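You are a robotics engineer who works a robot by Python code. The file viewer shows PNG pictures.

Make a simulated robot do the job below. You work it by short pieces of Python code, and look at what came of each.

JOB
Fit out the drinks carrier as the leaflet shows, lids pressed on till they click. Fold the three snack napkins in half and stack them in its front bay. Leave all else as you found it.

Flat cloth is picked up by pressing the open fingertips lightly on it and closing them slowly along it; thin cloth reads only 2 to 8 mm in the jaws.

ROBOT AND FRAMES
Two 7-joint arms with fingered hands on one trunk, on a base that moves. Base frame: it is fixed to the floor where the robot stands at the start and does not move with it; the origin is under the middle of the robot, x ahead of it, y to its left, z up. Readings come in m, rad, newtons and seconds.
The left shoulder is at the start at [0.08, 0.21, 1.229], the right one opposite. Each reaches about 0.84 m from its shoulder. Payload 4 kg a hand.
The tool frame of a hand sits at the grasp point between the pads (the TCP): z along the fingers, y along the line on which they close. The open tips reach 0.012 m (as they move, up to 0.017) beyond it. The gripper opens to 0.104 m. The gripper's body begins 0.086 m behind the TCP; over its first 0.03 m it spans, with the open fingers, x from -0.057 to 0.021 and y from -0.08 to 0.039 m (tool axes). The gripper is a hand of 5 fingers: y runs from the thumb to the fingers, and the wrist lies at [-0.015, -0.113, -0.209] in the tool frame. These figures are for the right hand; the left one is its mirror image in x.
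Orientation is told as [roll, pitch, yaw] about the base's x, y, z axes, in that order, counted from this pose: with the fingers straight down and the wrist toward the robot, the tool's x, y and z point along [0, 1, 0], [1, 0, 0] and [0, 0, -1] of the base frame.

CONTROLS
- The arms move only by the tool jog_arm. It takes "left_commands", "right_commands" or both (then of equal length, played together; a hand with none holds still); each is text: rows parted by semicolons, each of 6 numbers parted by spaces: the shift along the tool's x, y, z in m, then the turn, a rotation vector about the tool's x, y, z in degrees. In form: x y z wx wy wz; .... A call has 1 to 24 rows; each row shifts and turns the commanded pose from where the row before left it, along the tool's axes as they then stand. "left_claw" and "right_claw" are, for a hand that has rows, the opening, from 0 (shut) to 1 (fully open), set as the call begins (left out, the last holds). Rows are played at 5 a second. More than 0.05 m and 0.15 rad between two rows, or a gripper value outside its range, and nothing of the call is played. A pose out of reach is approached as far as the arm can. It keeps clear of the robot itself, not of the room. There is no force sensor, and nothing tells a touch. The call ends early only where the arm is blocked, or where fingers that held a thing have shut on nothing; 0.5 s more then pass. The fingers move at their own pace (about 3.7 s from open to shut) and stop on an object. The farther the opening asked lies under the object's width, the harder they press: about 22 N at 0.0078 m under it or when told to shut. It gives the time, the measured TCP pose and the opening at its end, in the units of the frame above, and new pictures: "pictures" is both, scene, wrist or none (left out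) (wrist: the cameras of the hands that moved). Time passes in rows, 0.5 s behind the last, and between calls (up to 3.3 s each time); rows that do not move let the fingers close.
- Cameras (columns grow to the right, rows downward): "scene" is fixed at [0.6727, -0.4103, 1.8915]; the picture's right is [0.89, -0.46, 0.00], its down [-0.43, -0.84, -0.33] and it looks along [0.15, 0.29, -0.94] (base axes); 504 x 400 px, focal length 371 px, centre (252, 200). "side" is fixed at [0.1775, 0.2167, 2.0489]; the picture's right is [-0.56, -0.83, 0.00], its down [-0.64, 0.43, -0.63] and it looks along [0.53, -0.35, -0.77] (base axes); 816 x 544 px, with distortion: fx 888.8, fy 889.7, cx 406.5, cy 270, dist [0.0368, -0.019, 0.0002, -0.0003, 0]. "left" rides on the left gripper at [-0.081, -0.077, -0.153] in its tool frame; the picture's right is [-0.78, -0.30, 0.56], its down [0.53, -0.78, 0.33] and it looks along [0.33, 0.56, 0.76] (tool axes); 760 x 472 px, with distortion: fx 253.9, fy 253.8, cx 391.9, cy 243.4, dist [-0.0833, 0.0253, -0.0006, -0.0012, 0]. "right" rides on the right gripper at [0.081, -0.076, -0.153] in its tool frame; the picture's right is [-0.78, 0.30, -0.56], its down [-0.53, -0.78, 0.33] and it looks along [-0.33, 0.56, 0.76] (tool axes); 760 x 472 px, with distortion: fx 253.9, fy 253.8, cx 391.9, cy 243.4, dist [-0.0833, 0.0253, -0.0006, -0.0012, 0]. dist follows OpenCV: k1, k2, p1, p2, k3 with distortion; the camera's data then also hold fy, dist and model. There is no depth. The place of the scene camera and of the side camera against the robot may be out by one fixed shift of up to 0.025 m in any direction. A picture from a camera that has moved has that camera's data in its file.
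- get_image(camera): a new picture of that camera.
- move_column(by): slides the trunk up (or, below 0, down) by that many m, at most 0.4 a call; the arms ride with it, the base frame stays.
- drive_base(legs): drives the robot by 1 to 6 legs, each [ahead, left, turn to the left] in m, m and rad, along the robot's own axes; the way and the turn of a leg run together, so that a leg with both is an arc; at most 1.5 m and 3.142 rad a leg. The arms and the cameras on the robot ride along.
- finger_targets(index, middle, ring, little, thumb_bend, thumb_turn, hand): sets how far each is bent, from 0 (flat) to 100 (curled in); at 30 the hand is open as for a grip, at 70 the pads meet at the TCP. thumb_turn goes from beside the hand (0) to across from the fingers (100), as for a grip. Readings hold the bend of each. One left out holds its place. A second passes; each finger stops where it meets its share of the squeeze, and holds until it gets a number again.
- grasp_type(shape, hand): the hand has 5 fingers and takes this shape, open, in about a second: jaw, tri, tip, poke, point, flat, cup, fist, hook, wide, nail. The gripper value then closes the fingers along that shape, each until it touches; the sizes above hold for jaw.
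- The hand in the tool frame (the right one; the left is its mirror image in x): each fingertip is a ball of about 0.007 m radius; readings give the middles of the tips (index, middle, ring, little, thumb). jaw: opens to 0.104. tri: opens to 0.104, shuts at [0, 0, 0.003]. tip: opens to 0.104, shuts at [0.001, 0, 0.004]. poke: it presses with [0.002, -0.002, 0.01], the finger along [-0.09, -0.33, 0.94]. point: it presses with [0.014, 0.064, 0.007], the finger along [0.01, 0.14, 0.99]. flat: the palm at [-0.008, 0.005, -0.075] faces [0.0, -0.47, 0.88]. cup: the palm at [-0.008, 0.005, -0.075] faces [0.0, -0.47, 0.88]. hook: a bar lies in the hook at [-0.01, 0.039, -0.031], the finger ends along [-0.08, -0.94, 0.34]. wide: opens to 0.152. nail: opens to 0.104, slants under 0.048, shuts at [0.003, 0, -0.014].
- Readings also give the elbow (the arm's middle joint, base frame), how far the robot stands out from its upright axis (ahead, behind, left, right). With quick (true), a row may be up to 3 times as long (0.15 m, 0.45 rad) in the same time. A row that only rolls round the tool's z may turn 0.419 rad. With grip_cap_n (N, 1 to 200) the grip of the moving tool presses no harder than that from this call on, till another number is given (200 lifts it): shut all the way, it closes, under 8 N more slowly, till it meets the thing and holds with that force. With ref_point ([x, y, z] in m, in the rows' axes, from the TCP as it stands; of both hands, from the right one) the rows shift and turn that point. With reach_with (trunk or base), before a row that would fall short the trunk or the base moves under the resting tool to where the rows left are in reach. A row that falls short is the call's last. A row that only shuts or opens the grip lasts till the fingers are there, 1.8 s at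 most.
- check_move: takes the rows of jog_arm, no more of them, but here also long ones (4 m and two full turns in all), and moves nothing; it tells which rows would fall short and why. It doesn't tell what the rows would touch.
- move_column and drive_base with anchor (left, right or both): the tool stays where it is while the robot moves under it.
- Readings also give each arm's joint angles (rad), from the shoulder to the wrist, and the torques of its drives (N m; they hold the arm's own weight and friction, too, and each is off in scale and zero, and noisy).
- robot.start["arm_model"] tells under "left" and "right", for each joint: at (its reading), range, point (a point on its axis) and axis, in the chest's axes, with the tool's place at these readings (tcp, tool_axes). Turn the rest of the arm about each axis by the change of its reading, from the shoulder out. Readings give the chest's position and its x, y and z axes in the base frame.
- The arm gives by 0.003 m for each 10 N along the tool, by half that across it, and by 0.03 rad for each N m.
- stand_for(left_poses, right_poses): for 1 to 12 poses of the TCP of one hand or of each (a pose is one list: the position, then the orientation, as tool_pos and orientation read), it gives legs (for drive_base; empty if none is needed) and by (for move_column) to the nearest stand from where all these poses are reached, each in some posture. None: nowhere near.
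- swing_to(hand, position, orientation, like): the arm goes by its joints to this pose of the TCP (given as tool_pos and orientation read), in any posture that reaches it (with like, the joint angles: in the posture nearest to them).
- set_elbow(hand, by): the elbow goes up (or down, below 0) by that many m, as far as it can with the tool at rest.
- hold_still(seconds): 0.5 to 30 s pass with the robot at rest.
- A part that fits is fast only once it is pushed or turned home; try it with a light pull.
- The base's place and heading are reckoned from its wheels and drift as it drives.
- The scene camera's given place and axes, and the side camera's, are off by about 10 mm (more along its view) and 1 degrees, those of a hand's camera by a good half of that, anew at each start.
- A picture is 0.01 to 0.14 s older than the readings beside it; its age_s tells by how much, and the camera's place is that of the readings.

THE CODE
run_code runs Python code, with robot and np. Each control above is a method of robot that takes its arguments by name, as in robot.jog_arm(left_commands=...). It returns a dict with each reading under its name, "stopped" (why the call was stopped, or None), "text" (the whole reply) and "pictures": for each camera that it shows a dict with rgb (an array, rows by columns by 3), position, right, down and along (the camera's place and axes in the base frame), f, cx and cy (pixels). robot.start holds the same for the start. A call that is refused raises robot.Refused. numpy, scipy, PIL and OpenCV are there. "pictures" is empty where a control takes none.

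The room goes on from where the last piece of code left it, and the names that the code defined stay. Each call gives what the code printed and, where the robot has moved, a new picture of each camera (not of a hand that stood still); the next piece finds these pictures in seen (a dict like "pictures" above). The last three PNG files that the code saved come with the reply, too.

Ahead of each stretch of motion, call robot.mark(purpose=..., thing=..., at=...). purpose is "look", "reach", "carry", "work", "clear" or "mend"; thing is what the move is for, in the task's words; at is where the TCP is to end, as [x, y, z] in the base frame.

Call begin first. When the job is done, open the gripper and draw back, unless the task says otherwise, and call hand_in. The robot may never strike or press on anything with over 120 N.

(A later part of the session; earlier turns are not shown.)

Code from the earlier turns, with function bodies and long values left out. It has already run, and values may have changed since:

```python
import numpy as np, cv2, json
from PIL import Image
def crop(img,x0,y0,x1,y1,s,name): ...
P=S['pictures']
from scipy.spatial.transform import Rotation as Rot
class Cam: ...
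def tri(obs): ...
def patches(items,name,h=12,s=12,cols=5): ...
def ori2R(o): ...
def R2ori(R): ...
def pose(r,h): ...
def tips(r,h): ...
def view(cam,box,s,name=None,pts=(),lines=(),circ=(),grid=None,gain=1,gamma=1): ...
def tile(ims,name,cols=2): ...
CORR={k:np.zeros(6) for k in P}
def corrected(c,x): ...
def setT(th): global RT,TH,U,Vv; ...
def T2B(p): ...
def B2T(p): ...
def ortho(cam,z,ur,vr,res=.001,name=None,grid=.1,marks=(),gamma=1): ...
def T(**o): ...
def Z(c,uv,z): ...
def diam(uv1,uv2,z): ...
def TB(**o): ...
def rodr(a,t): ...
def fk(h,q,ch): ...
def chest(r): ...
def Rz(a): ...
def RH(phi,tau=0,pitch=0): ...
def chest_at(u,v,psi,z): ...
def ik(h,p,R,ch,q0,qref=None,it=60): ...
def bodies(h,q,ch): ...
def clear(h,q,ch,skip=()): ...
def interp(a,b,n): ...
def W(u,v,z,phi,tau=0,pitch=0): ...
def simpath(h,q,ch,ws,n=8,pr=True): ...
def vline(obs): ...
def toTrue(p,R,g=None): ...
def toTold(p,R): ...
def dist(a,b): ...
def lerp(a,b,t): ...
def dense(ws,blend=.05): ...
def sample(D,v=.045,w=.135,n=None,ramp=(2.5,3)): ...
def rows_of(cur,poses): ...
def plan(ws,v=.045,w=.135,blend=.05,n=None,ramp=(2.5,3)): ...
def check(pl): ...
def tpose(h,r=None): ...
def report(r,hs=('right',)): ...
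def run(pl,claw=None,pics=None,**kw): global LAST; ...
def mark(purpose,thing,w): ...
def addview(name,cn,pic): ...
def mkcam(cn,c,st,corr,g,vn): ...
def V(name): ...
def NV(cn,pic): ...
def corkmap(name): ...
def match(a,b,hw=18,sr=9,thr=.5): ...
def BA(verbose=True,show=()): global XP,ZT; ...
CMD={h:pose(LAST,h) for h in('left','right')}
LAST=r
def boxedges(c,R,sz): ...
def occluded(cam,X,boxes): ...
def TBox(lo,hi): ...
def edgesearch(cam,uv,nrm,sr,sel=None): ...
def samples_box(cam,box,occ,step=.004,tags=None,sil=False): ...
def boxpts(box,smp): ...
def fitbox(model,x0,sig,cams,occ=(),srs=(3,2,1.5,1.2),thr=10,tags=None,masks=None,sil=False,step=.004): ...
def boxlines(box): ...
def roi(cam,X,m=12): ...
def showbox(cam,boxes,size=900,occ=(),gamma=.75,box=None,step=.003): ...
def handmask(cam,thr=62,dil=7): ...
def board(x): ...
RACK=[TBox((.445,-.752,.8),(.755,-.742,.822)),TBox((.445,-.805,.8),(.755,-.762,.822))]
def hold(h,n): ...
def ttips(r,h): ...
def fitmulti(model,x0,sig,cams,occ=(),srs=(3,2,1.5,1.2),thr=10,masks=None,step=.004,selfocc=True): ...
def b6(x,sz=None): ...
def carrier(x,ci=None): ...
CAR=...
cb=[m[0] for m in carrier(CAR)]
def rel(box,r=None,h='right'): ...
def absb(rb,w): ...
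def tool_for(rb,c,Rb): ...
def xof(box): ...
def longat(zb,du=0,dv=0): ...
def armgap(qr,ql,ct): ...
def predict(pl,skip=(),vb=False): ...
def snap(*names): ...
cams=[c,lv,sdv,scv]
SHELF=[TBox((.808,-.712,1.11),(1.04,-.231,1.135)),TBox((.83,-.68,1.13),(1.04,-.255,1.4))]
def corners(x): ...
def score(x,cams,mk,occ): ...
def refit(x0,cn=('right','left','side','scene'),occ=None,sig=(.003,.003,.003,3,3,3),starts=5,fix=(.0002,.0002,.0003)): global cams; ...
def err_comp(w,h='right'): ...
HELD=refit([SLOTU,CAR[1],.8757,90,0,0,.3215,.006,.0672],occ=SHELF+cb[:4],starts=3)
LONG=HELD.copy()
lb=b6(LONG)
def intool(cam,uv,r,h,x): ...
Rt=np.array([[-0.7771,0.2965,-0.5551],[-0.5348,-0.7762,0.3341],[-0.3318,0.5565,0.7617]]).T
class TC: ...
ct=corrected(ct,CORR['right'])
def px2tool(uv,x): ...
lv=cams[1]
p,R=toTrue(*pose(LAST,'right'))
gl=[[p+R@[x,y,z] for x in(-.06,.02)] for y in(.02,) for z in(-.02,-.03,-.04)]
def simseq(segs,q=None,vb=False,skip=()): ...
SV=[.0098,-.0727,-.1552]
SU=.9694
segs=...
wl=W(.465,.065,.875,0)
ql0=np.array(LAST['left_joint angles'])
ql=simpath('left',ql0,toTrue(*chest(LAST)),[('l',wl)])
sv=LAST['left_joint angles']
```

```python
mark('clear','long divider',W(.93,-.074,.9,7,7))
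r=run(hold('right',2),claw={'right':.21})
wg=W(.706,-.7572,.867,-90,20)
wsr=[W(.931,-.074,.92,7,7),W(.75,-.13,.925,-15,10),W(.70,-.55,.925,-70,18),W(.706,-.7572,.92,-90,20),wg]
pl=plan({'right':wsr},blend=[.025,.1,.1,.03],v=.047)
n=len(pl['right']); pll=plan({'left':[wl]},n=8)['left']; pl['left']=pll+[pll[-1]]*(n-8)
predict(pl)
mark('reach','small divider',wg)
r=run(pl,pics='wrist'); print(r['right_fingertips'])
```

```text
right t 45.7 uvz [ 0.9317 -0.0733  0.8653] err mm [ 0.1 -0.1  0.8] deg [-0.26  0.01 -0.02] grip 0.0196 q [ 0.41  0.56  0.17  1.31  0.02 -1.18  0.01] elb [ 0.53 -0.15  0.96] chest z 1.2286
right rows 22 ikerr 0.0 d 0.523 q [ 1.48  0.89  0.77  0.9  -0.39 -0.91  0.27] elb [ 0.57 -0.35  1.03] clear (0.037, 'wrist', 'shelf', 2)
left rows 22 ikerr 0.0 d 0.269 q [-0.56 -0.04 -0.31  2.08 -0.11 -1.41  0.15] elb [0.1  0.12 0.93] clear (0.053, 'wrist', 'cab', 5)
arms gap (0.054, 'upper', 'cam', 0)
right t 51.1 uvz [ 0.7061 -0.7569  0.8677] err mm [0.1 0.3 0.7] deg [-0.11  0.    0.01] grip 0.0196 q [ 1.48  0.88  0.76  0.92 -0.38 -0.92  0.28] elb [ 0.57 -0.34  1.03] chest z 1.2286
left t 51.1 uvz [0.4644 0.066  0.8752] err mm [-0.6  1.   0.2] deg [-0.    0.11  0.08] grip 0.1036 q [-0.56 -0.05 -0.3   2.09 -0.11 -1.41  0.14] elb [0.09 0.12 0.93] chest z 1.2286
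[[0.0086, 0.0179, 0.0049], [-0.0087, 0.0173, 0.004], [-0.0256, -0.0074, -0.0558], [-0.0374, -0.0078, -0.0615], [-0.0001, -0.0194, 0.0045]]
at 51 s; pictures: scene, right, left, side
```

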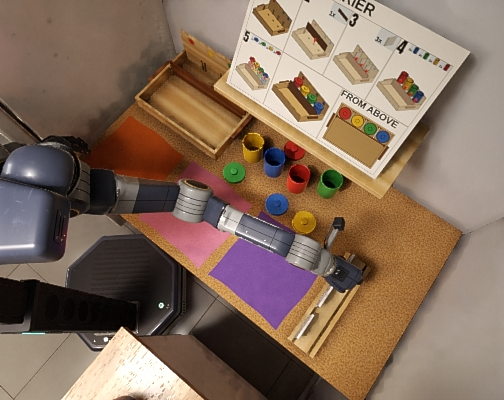

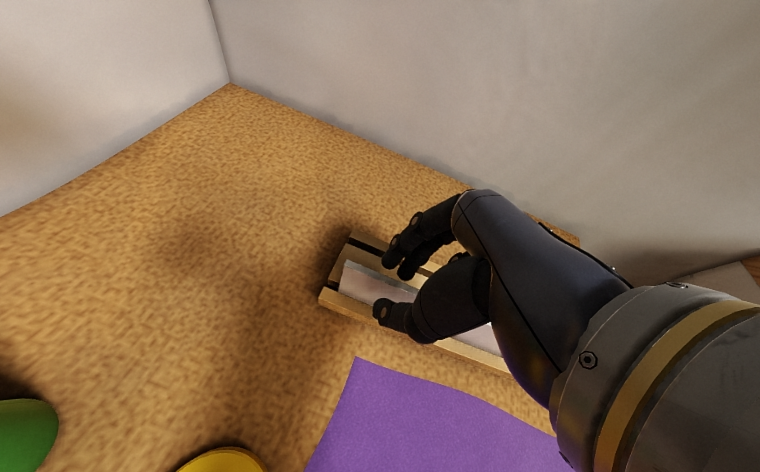

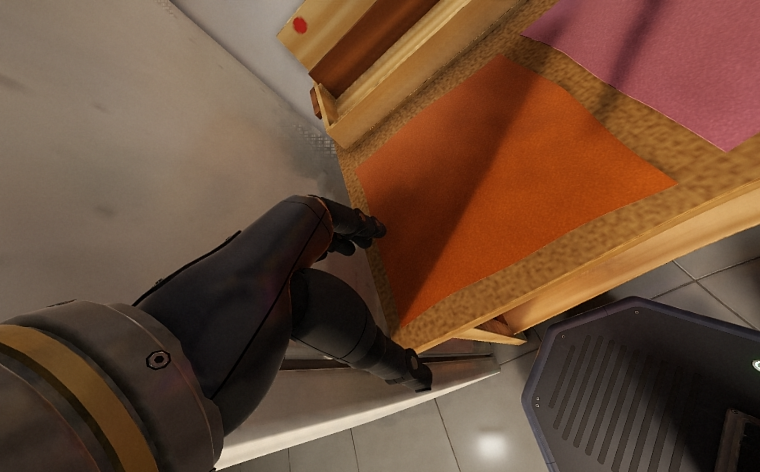

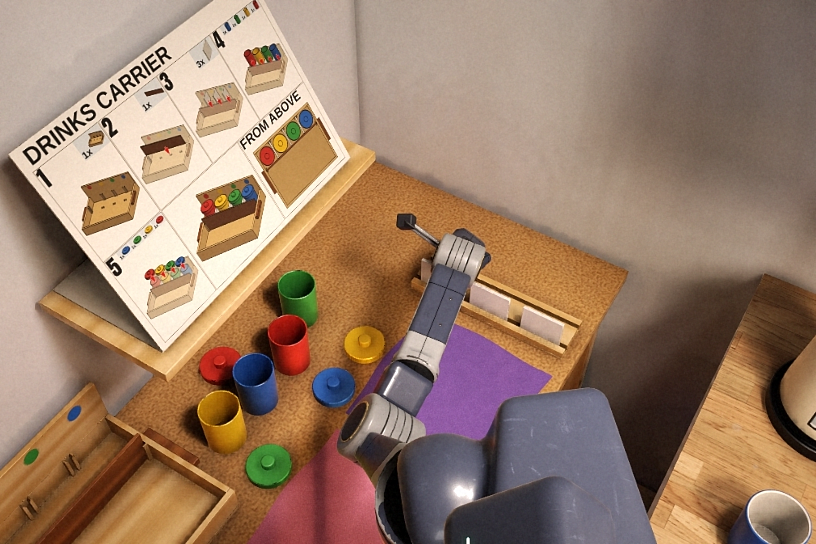

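```python
addview('r8','right',r['pictures']['right']); match('side','r8')
r=run(hold('right',3),claw={'right':0},grip_cap_n=8,pics='wrist'); print(r['right_fingertips'])
SSZ=(.0728,.006,.0675)
x=refit([.7078,-.7556,.8741,0,0,0,*SSZ],cn=('right',),occ=RACK,starts=1,sig=(.001,.001,.0005,2,2,.3))
RB=rel(b6(x)); print(RB[0])
def smallat(k,zb,du=0,dv=0,flip=0): return tool_for(RB,T2B([SU+du,SV[k]+dv,zb+RB[2][2]/2]),RT@Rz(np.radians(CAR[2]+flip)))
wab=smallat(2,.886,du=-.008)
pl=plan({'right':[W(.706,-.7572,.925,-90,20),W(.715,-.55,.94,-90,20),W(.735,-.19,.955,-90,20),wab]},blend=[.02,.1,.1],v=.047); predict(pl)
mark('carry','small divider',smallat(2,.8085))
r=run(pl,pics='wrist'); print(r['right_fingertips'])
HELD=refit(xof(absb(RB,toTrue(*pose(r,'right')))),occ=SHELF+cb+[lb],sig=(.002,.002,.002,6,4,4)); print(corners(HELD))
tile([showbox(k,[b6(HELD)],size=650) for k in cams[:4] if k is not cams[1]],'c.png',cols=3)
```

```text
side r8 152 mean d [-0.1  0.3] sd [0.1 0.1]
right t 52.6 uvz [ 0.7059 -0.7571  0.8675] err mm [-0.1  0.1  0.5] deg [-0.11  0.    0.01] grip 0.0 q [ 1.48  0.88  0.76  0.91 -0.38 -0.92  0.28] elb [ 0.57 -0.34  1.03] chest z 1.2286
[[0.0092, 0.0083, 0.0041], [-0.0095, 0.0088, 0.0033], [-0.0249, -0.0066, -0.0598], [-0.0355, -0.008, -0.0662], [-0.0004, -0.0084, 0.0028]]
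fit [ 0.7079 -0.7566  0.8742  0.2369 -0.4658  0.0413  0.0728  0.006   0.0675] sd [0.0002 0.0007 0.0007 1.465  2.3366 0.3966] (35, 0.09) scores [np.float64(0.94)]
[-0.00733504 -0.00021448  0.02608349]
right rows 21 ikerr 0.0 d 0.511 q [ 0.2   0.93  0.36  0.98 -0.99 -1.64  1.75] elb [ 0.6  -0.09  1.03] clear (0.027, 'cam', 'wall', 20)
arms gap (0.073, 'upper', 'cam', 15)
right t 57.3 uvz [ 0.9603 -0.1555  0.9478] err mm [0.9 0.1 1. ] deg [-0.24  0.04 -0.02] grip 0.0 q [ 0.23  0.92  0.3   1.   -0.95 -1.66  1.75] elb [ 0.6  -0.09  1.03] chest z 1.2286
[[0.0092, 0.0083, 0.0041], [-0.0095, 0.0088, 0.0033], [-0.0249, -0.0043, -0.0661], [-0.0365, -0.0041, -0.0711], [-0.0004, -0.0084, 0.0028]]
fit [ 0.9627 -0.1557  0.9539  1.9007  1.3886  1.4996  0.0728  0.006   0.0675] sd [0.0003 0.0004 0.0008 0.309  0.3175 0.4306] (142, 0.13) scores [np.float64(0.65), np.float64(0.65), np.float64(0.65), np.float64(0.65), np.float64(0.65)]
[[ 0.9973 -0.1529  0.8855]
 [ 0.9246 -0.1553  0.8874]]
at 57 s; pictures: scene, right, side, c.png
```

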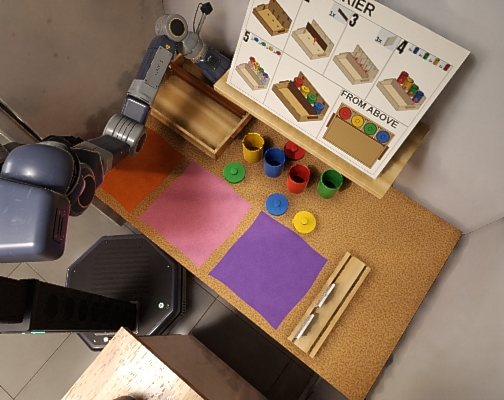

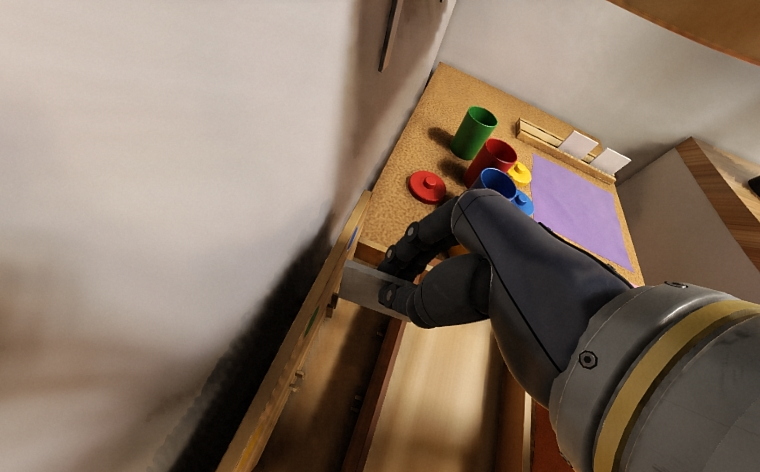

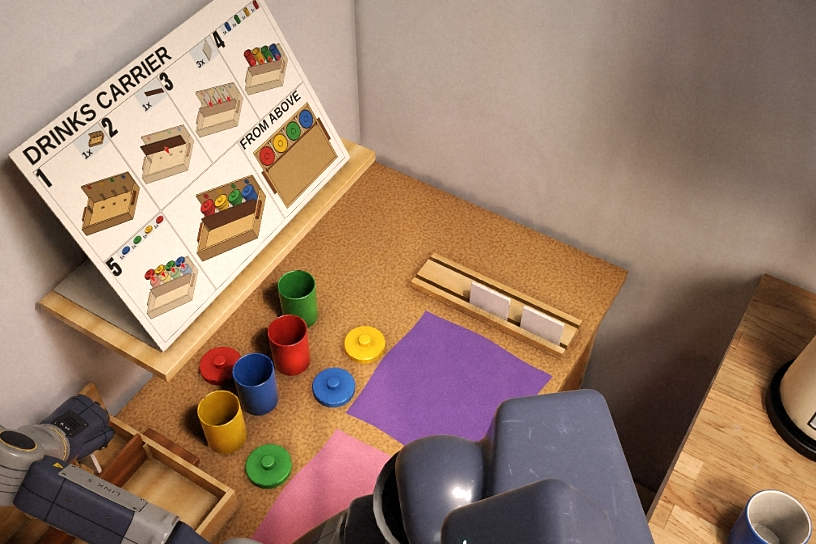

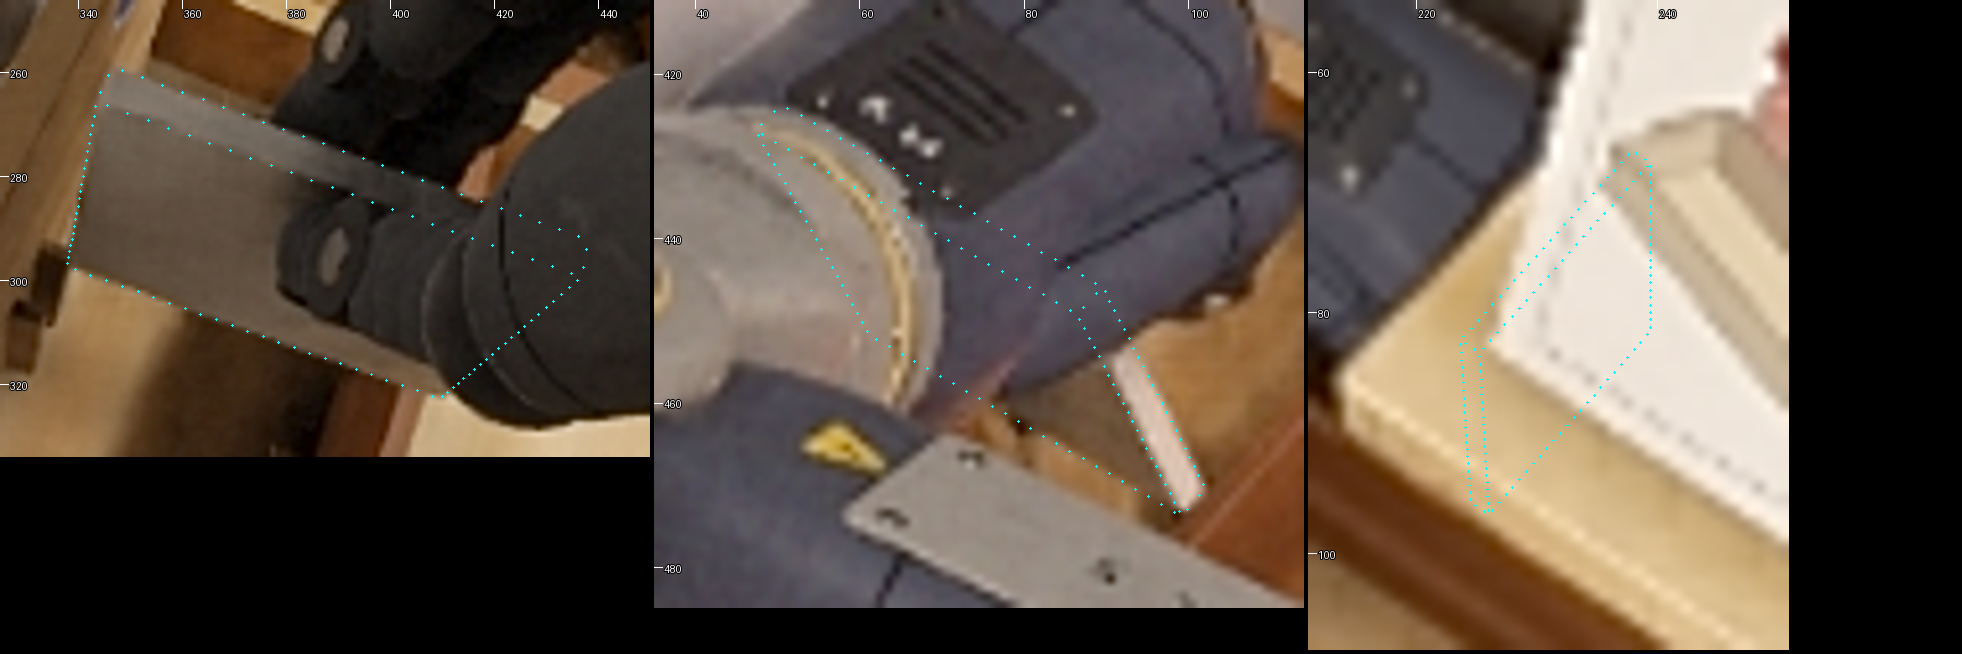

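```python
c=cams[0]; hb=b6(HELD); keep=cams
x,sd,q=fitmulti(lambda x,ci:[(b6(x),('0++','0-+'),False)],LONG,[.002,.0005,.0005,.3,.2,.3,.0002,.0002,.0002],[c,cams[2]],occ=SHELF+cb[:4]+[hb],masks=[handmask(c),handmask(cams[2])],srs=(2.5,1.5,1.2)); print(np.round(x,4),q)
gl=[]
for v in SV:
    for s in(-1,1): gl.append([T2B([1.0072,v+s*.008,.848]),T2B([1.002,v+s*.008,.848])]); gl.append([T2B([.935,v+s*.006,.8115]),T2B([.941,v+s*.006,.8115])])
im=showbox(c,cb+[lb],occ=cb+[lb,hb],box=(270,240,430,430),size=1100,gamma=.5,step=.004)
tile([im,view(c,(280,280,400,420),7.5,gamma=.45,lines=gl)],'c.png')
Image.open('c.png').size
```

```text
[ 0.9275 -0.0731  0.876  89.8978 -0.1018 -0.0722  0.3215  0.0057  0.0674] (103, 0.3)
at 57 s; pictures: c.png
```

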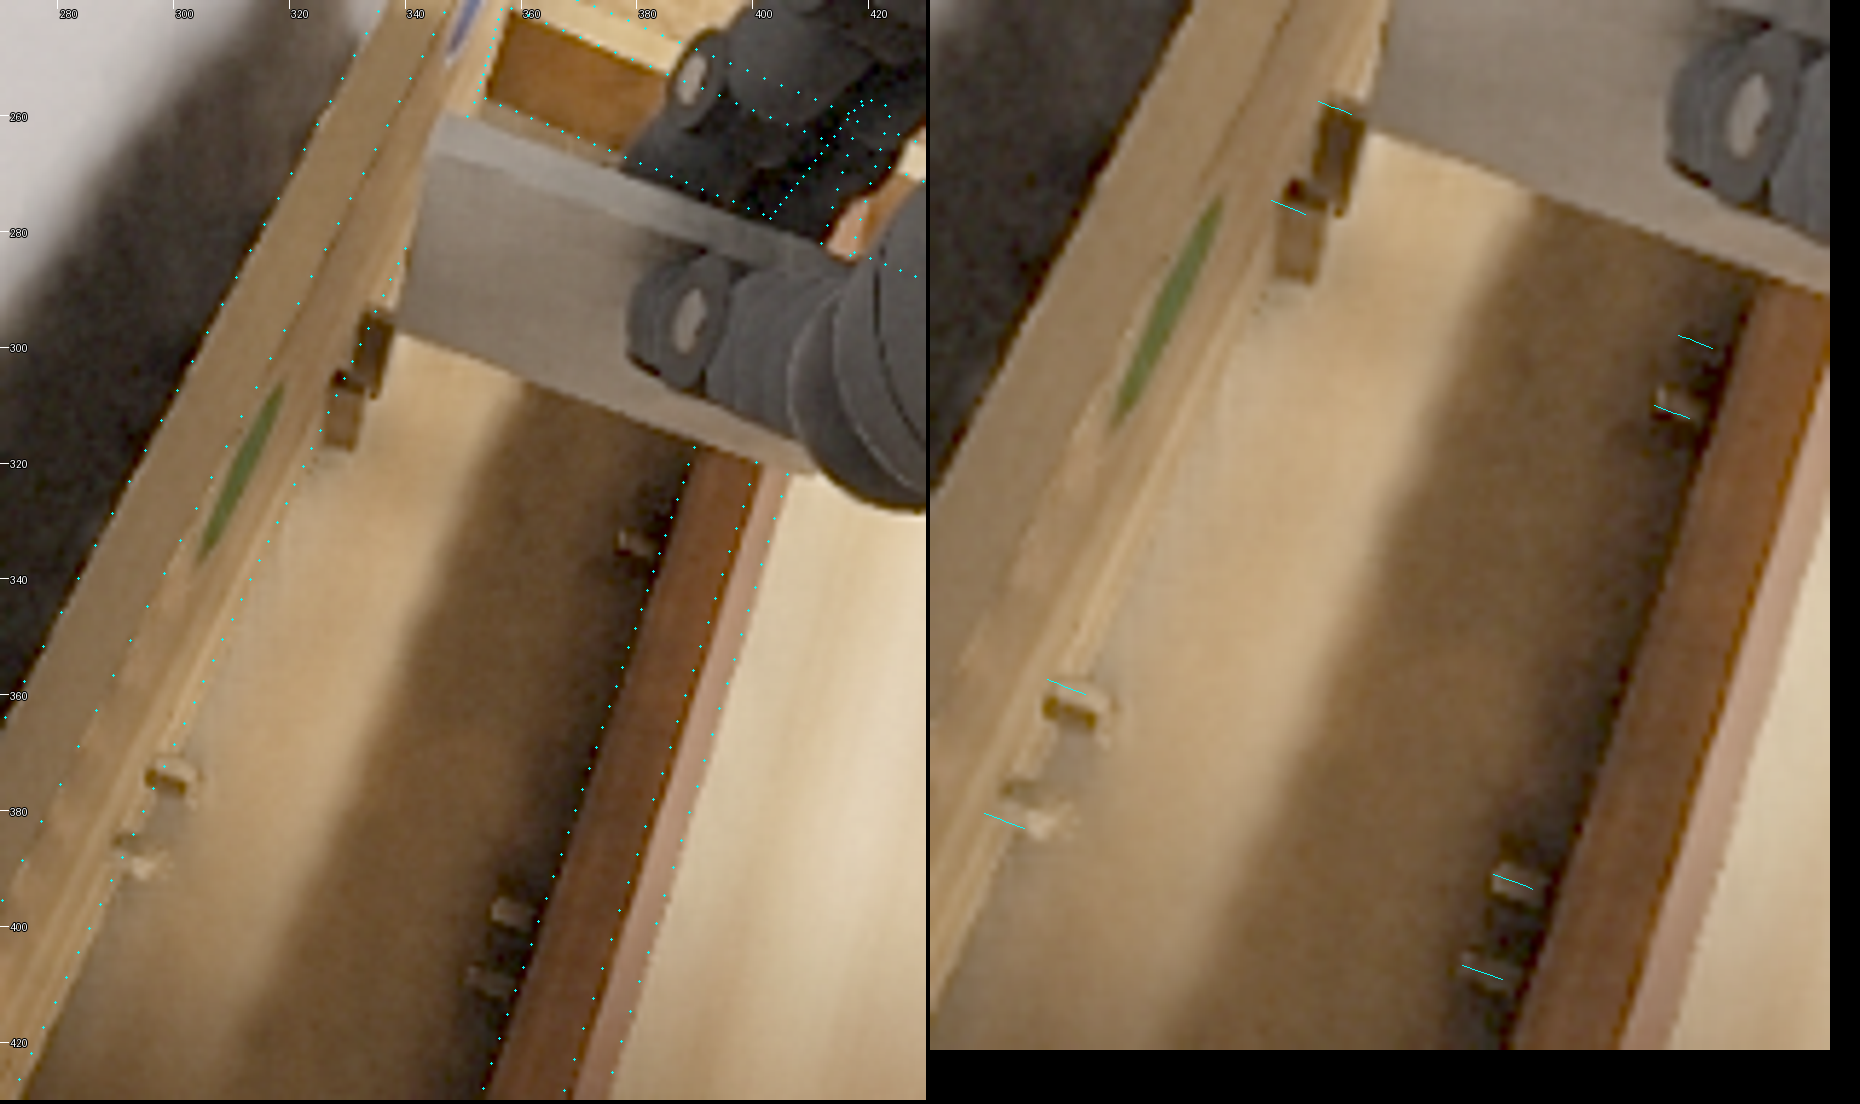

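```python
RB=rel(b6(HELD))
ws=[err_comp(smallat(2,.8835,du=-.0004)),err_comp(smallat(2,.836,du=-.0004))]
pl={'right':[toTold(*lerp(toTrue(*CMD['right']),ws[0],t)) for t in(.5,1,1)]+[toTold(*lerp(ws[0],ws[1],t)) for t in(.1,.26,.45,.64,.8,.93,1)]}
r=run(pl,pics='wrist'); print(r['right_fingertips'])
HELD=refit(xof(absb(RB,toTrue(*pose(r,'right')))),cn=('right','side'),occ=SHELF+cb+[lb],sig=(.002,.002,.002,4,3,3),starts=3); print(corners(HELD))
tile([view(cams[0],(310,235,450,350),8,gamma=.45),showbox(cams[1],[b6(HELD)],size=800)],'c.png')
```

```text
right t 59.6 uvz [ 0.9661 -0.1547  0.897 ] err mm [0.3 0.4 0.7] deg [0.12 0.16 0.2 ] grip 0.0 q [ 0.24  0.87  0.3   0.88 -0.96 -1.56  1.91] elb [ 0.59 -0.09  1.02] chest z 1.2286
[[0.0092, 0.0083, 0.0041], [-0.0095, 0.0088, 0.0033], [-0.0249, -0.0043, -0.0661], [-0.0365, -0.0041, -0.0711], [-0.0004, -0.0084, 0.0028]]
fit [ 0.9687 -0.1562  0.9006 -1.0167  0.3006 -0.0025  0.0728  0.006   0.0675] sd [0.0003 0.001  0.0014 0.857  0.4881 0.716 ] (66, 0.09) scores [np.float64(0.72), np.float64(0.72), np.float64(0.71)]
[[ 1.0051 -0.1565  0.8331]
 [ 0.9323 -0.1552  0.8331]]
at 60 s; pictures: scene, right, side
```

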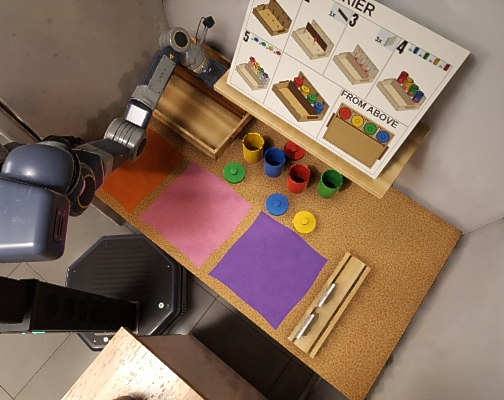

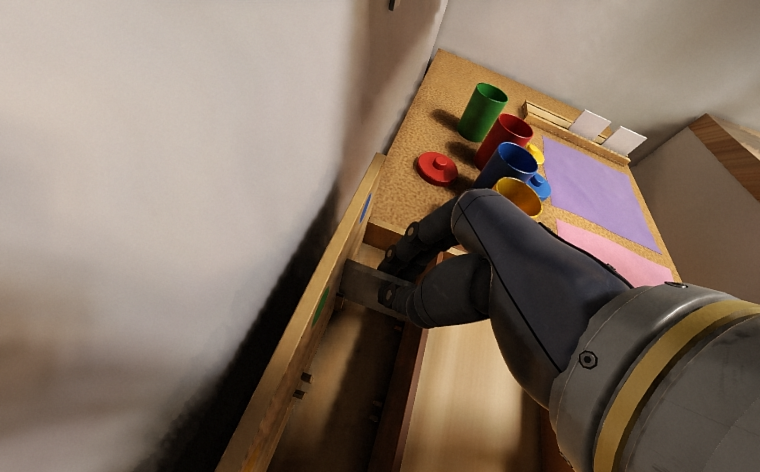

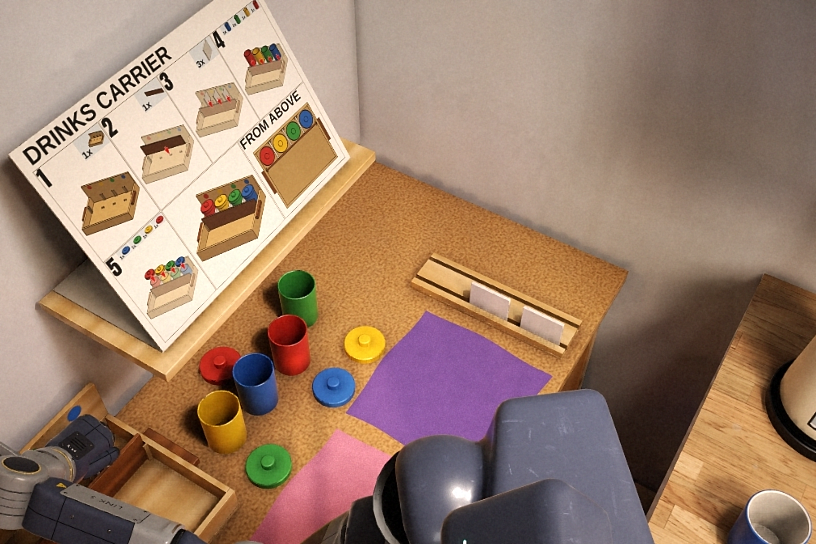

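```python
view(cams[0],(310,235,450,350),7,'b.png',gamma=.45)
mark('work','small divider',smallat(2,.8085))
w=err_comp(smallat(2,.8060,du=-.0004))
r=run(plan({'right':[w]},n=6,ramp=(1,3)),pics='wrist'); print(r['right_fingertips'])
print('expected',np.round(xof(absb(RB,toTrue(*pose(r,'right')))),4))
HELD=refit(xof(absb(RB,toTrue(*pose(r,'right')))),cn=('right','side'),occ=SHELF+cb[:4]+[lb],sig=(.002,.001,.002,2,3,3),starts=3); print(corners(HELD))
view(cams[0],(310,235,450,350),7,'c.png',gamma=.4)
```

```text
right t 61.1 uvz [ 0.967  -0.1551  0.8689] err mm [0.6 0.3 2.3] deg [-0.01 -0.22 -0.21] grip 0.0 q [ 0.24  0.86  0.3   0.8  -0.97 -1.51  1.99] elb [ 0.59 -0.1   1.02] chest z 1.2287
[[0.0092, 0.0083, 0.0041], [-0.0095, 0.0088, 0.0033], [-0.0249, -0.0043, -0.0661], [-0.0365, -0.0041, -0.0711], [0.0017, -0.0082, 0.0028]]
expected [ 0.9693 -0.1553  0.8751 -0.4995 -0.1281 -0.3773  0.0728  0.006   0.0675]
fit [ 0.9693 -0.1553  0.8755 -1.7622  0.9441  1.1482  0.0728  0.006   0.0675] sd [0.0003 0.0011 0.002  1.5419 1.143  1.6359] (34, 0.07) scores [np.float64(0.9), np.float64(0.89), np.float64(0.88)]
[[ 1.0043 -0.1553  0.8073]
 [ 0.9316 -0.1531  0.8088]]
at 61 s; pictures: scene, right, side, b.png, c.png
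```

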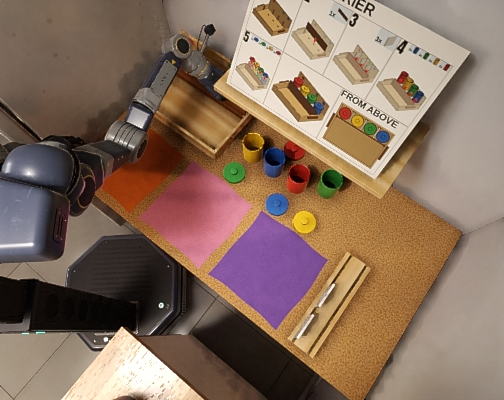

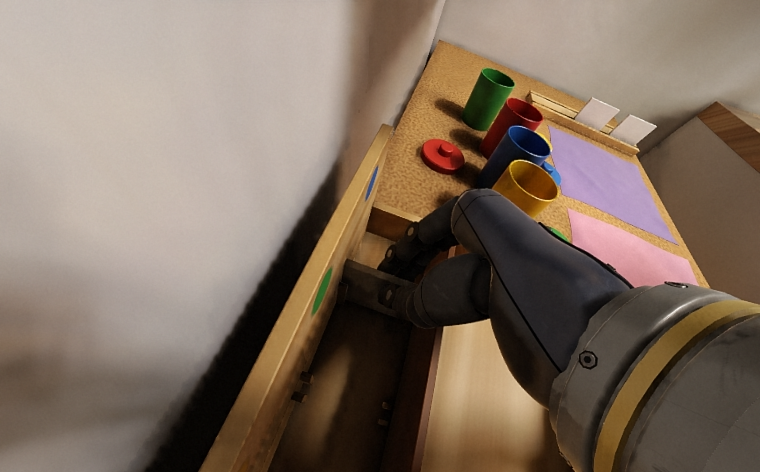

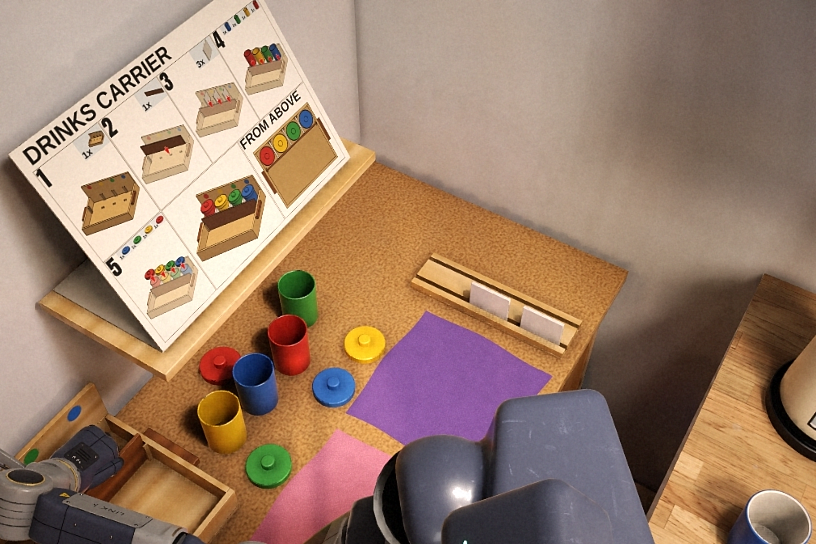

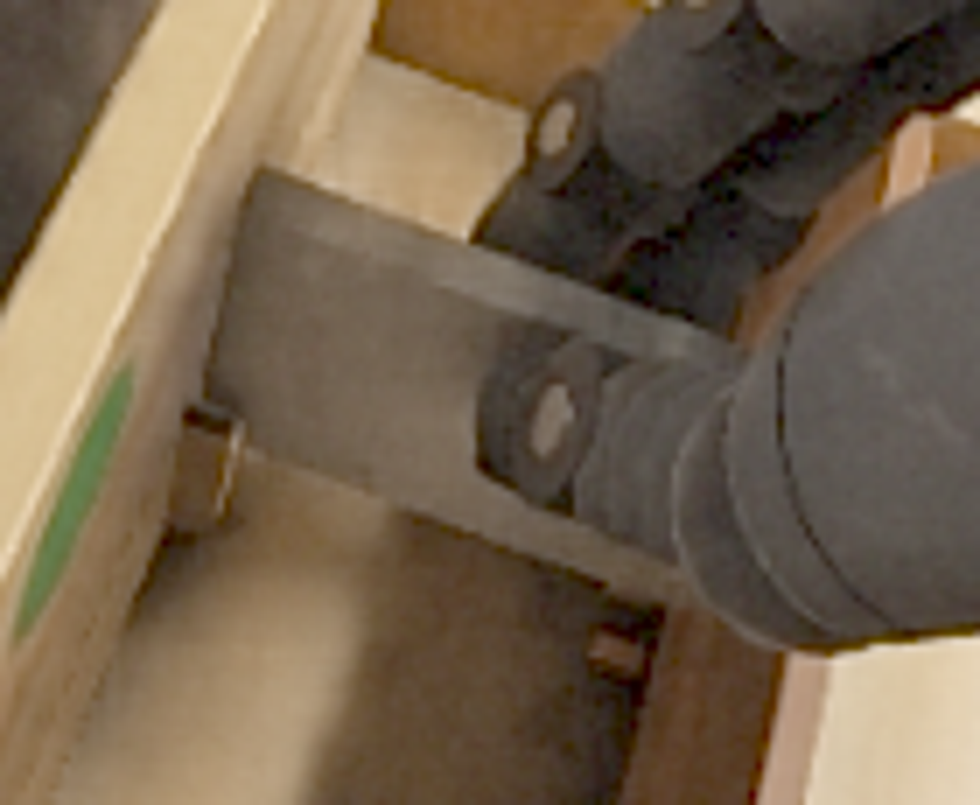

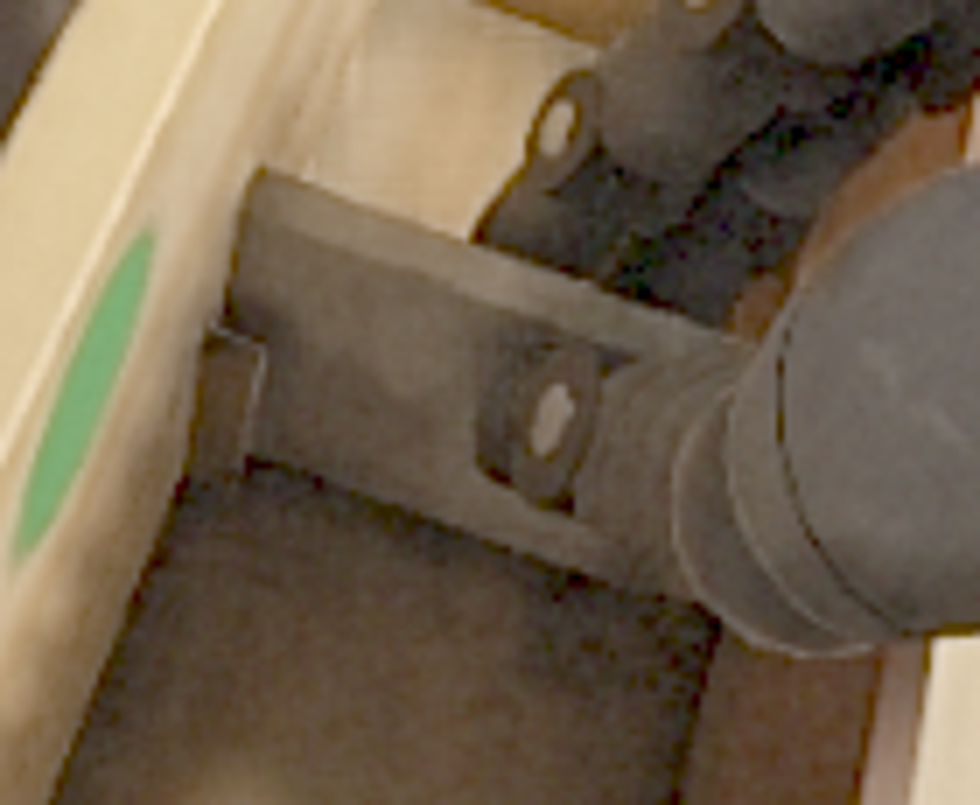

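```python
mark('clear','small divider',W(.96,SV[2],.92,-90,20))
r=run(hold('right',2),claw={'right':.21})
wg=W(.606,-.7572,.867,-90,20)
pl=plan({'right':[W(.964,SV[2],.915,-90,20),W(.73,-.18,.92,-90,20),W(.606,-.7572,.92,-90,20),wg]},blend=[.025,.1,.03],v=.047); predict(pl)
mark('reach','small divider',wg)
r=run(pl,pics='wrist')
x=refit([SU,SV[2],.8757,0,0,0,*SSZ],cn=('side',),occ=SHELF+cb[:4]+[lb],starts=1,sig=(.001,.001,.002,2,2,2)); print(corners(x))
tile([view(cams[0],(55,420,145,510),10,gamma=.7),showbox(cams[0],[b6(x)],box=(55,420,145,510),occ=[lb])],'c.png')
```

```text
right t 63.0 uvz [ 0.9669 -0.1552  0.8672] err mm [0.5 0.3 0.6] deg [ 0.06 -0.05 -0.1 ] grip 0.0222 q [ 0.24  0.86  0.3   0.8  -0.97 -1.51  1.99] elb [ 0.59 -0.1   1.02] chest z 1.2286
right rows 22 ikerr 0.0 d 0.489 q [ 1.54  0.82  0.91  1.11 -0.25 -1.03 -0.03] elb [ 0.55 -0.35  1.01] clear (0.022, 'cam', 'wall', 0)
arms gap (0.078, 'upper', 'cam', 4)
right t 67.9 uvz [ 0.6051 -0.7565  0.8677] err mm [-0.9  0.7  0.7] deg [ 0.   -0.23  0.01] grip 0.0222 q [ 1.55  0.8   0.89  1.12 -0.23 -1.04 -0.02] elb [ 0.55 -0.34  1.01] chest z 1.2287
fit [ 0.9693 -0.1553  0.8754 -1.3533 -0.7401  2.513   0.0728  0.006   0.0675] sd [0.0012 0.0005 0.0021 0.466  0.4011 1.4275] (79, 0.09) scores [np.float64(0.63)]
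[[ 1.0027 -0.157   0.8064]
 [ 0.93   -0.1553  0.8096]]
at 68 s; pictures: scene, right, side, c.png
```

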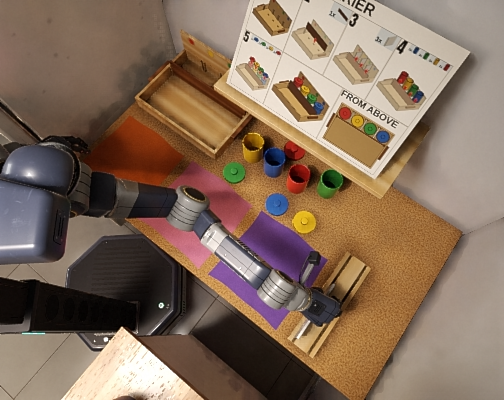

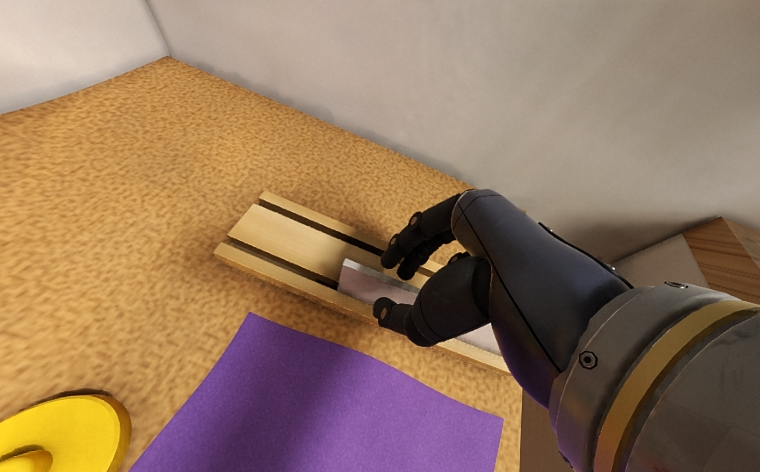

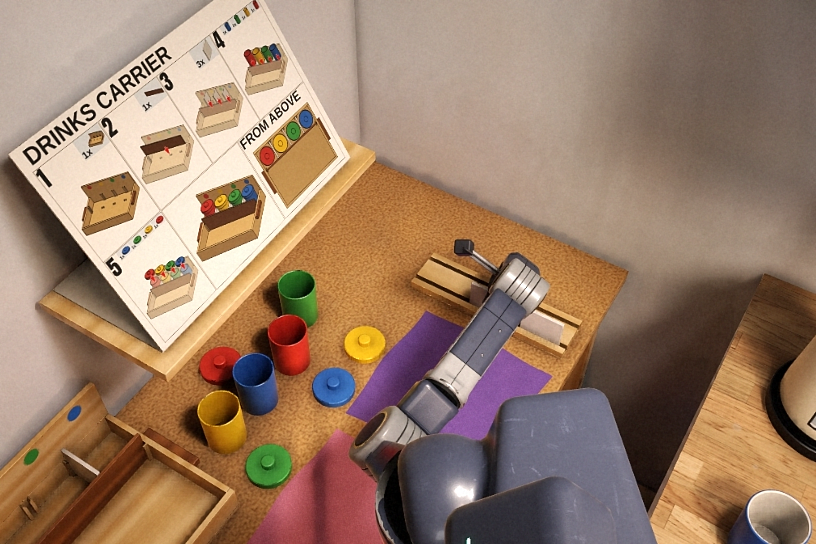

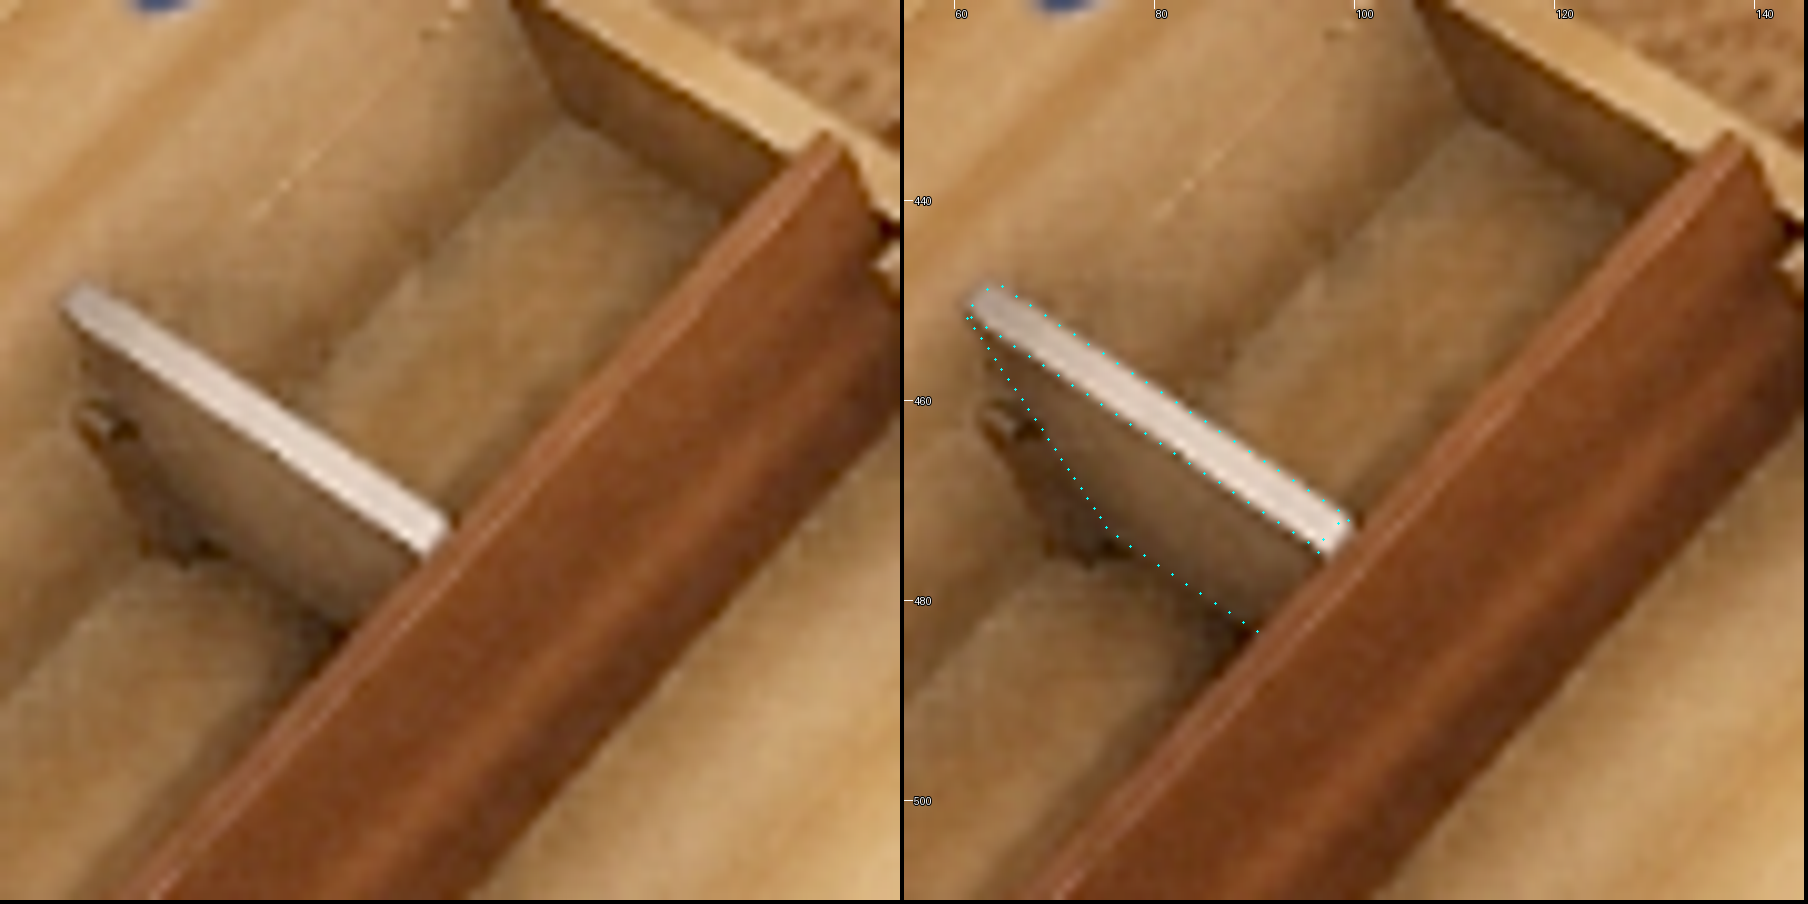

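```python
D3=[SU,SV[2],.8757,0,0,0,*SSZ]
r=run(hold('right',3),claw={'right':0},grip_cap_n=8,pics='wrist'); print(r['right_fingertips'])
x=refit([.6078,-.7556,.8741,0,0,0,*SSZ],cn=('right',),occ=RACK,starts=1,sig=(.001,.001,.0005,2,2,.3))
RB=rel(b6(x)); print(RB[0])
wab=smallat(1,.886,du=-.007)
pl=plan({'right':[W(.606,-.7572,.925,-90,20),W(.66,-.55,.94,-90,20),W(.745,-.17,.955,-90,20),wab]},blend=[.02,.1,.1],v=.047); predict(pl)
mark('carry','small divider',smallat(1,.8085))
r=run(pl,pics='wrist'); print(r['right_fingertips'])
HELD=refit(xof(absb(RB,toTrue(*pose(r,'right')))),occ=SHELF+cb+[lb],sig=(.002,.002,.001,5,3,3)); print(corners(HELD))
x3,sd,q=fitmulti(lambda x,ci:[(b6(x),('0++','0-+','+0+','-0+','0+-'),False)],D3,[.002,.002,.003,2,2,3,.0002,.0002,.0002],[cams[0],V('side').__class__(seen['side']) and NV('side',seen['side'])],occ=SHELF+cb[:4]+[lb,b6(HELD)],masks=[handmask(cams[0]),None],srs=(2,1.5,1.2),step=.002); print('D3',np.round(x3,4),np.round(sd[:6],4),q)
tile([showbox(cams[0],[b6(HELD),b6(D3),lb],occ=[b6(HELD)],box=(310,190,460,350),size=900,gamma=.5),showbox(cams[2],[b6(HELD)],size=700)],'c.png')
```

```text
right t 70.0 uvz [ 0.6054 -0.7571  0.8679] err mm [-0.6  0.1  0.9] deg [ 0.   -0.23  0.01] grip 0.0022 q [ 1.55  0.8   0.89  1.12 -0.23 -1.04 -0.02] elb [ 0.55 -0.34  1.01] chest z 1.2286
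[[0.0091, 0.006, 0.0036], [-0.0073, 0.0061, 0.0038], [-0.0239, -0.0085, -0.0628], [-0.0355, -0.0081, -0.0678], [0.0, -0.0118, 0.0033]]
fit [ 0.6082 -0.7538  0.8739  0.2565  0.6102 -0.0425  0.0728  0.006   0.0675] sd [0.0003 0.0005 0.0007 0.6751 2.7024 0.4282] (28, 0.1) scores [np.float64(0.92)]
[-0.00692031 -0.00359852  0.02703207]
right rows 22 ikerr 0.0 d 0.543 q [ 0.08  1.05  0.39  0.76 -1.07 -1.66  1.93] elb [ 0.6  -0.05  1.06] clear (0.027, 'cam', 'wall', 21)
arms gap (0.059, 'elbow', 'cam', 16)
right t 75.0 uvz [ 0.9592 -0.0752  0.9495] err mm [-0.3  0.8  2. ] deg [ 0.09 -0.1   0.  ] grip 0.002 q [ 0.07  1.03  0.41  0.8  -1.09 -1.67  1.91] elb [ 0.59 -0.04  1.06] chest z 1.2284
[[0.0091, 0.006, 0.0036], [-0.0073, 0.0061, 0.0038], [-0.0251, -0.0058, -0.0647], [-0.0358, -0.0049, -0.0707], [0.0, -0.0118, 0.0033]]
fit [ 0.9624 -0.0727  0.9552  0.2666  2.0788 -0.2515  0.0728  0.006   0.0675] sd [0.0003 0.0004 0.0005 0.2714 0.3348 0.3505] (176, 0.08) scores [np.float64(0.84), np.float64(0.84), np.float64(0.84), np.float64(0.84), np.float64(0.84)]
[[ 0.9991 -0.0701  0.8879]
 [ 0.9263 -0.0704  0.8875]]
D3 [ 0.9688 -0.1555  0.875  -0.6619 -0.3911 -0.3354  0.0728  0.0058  0.0675] [0.0007 0.0002 0.0007 0.5177 0.2685 1.4051] (138, 0.08)
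at 75 s; pictures: scene, right, side, c.png
```

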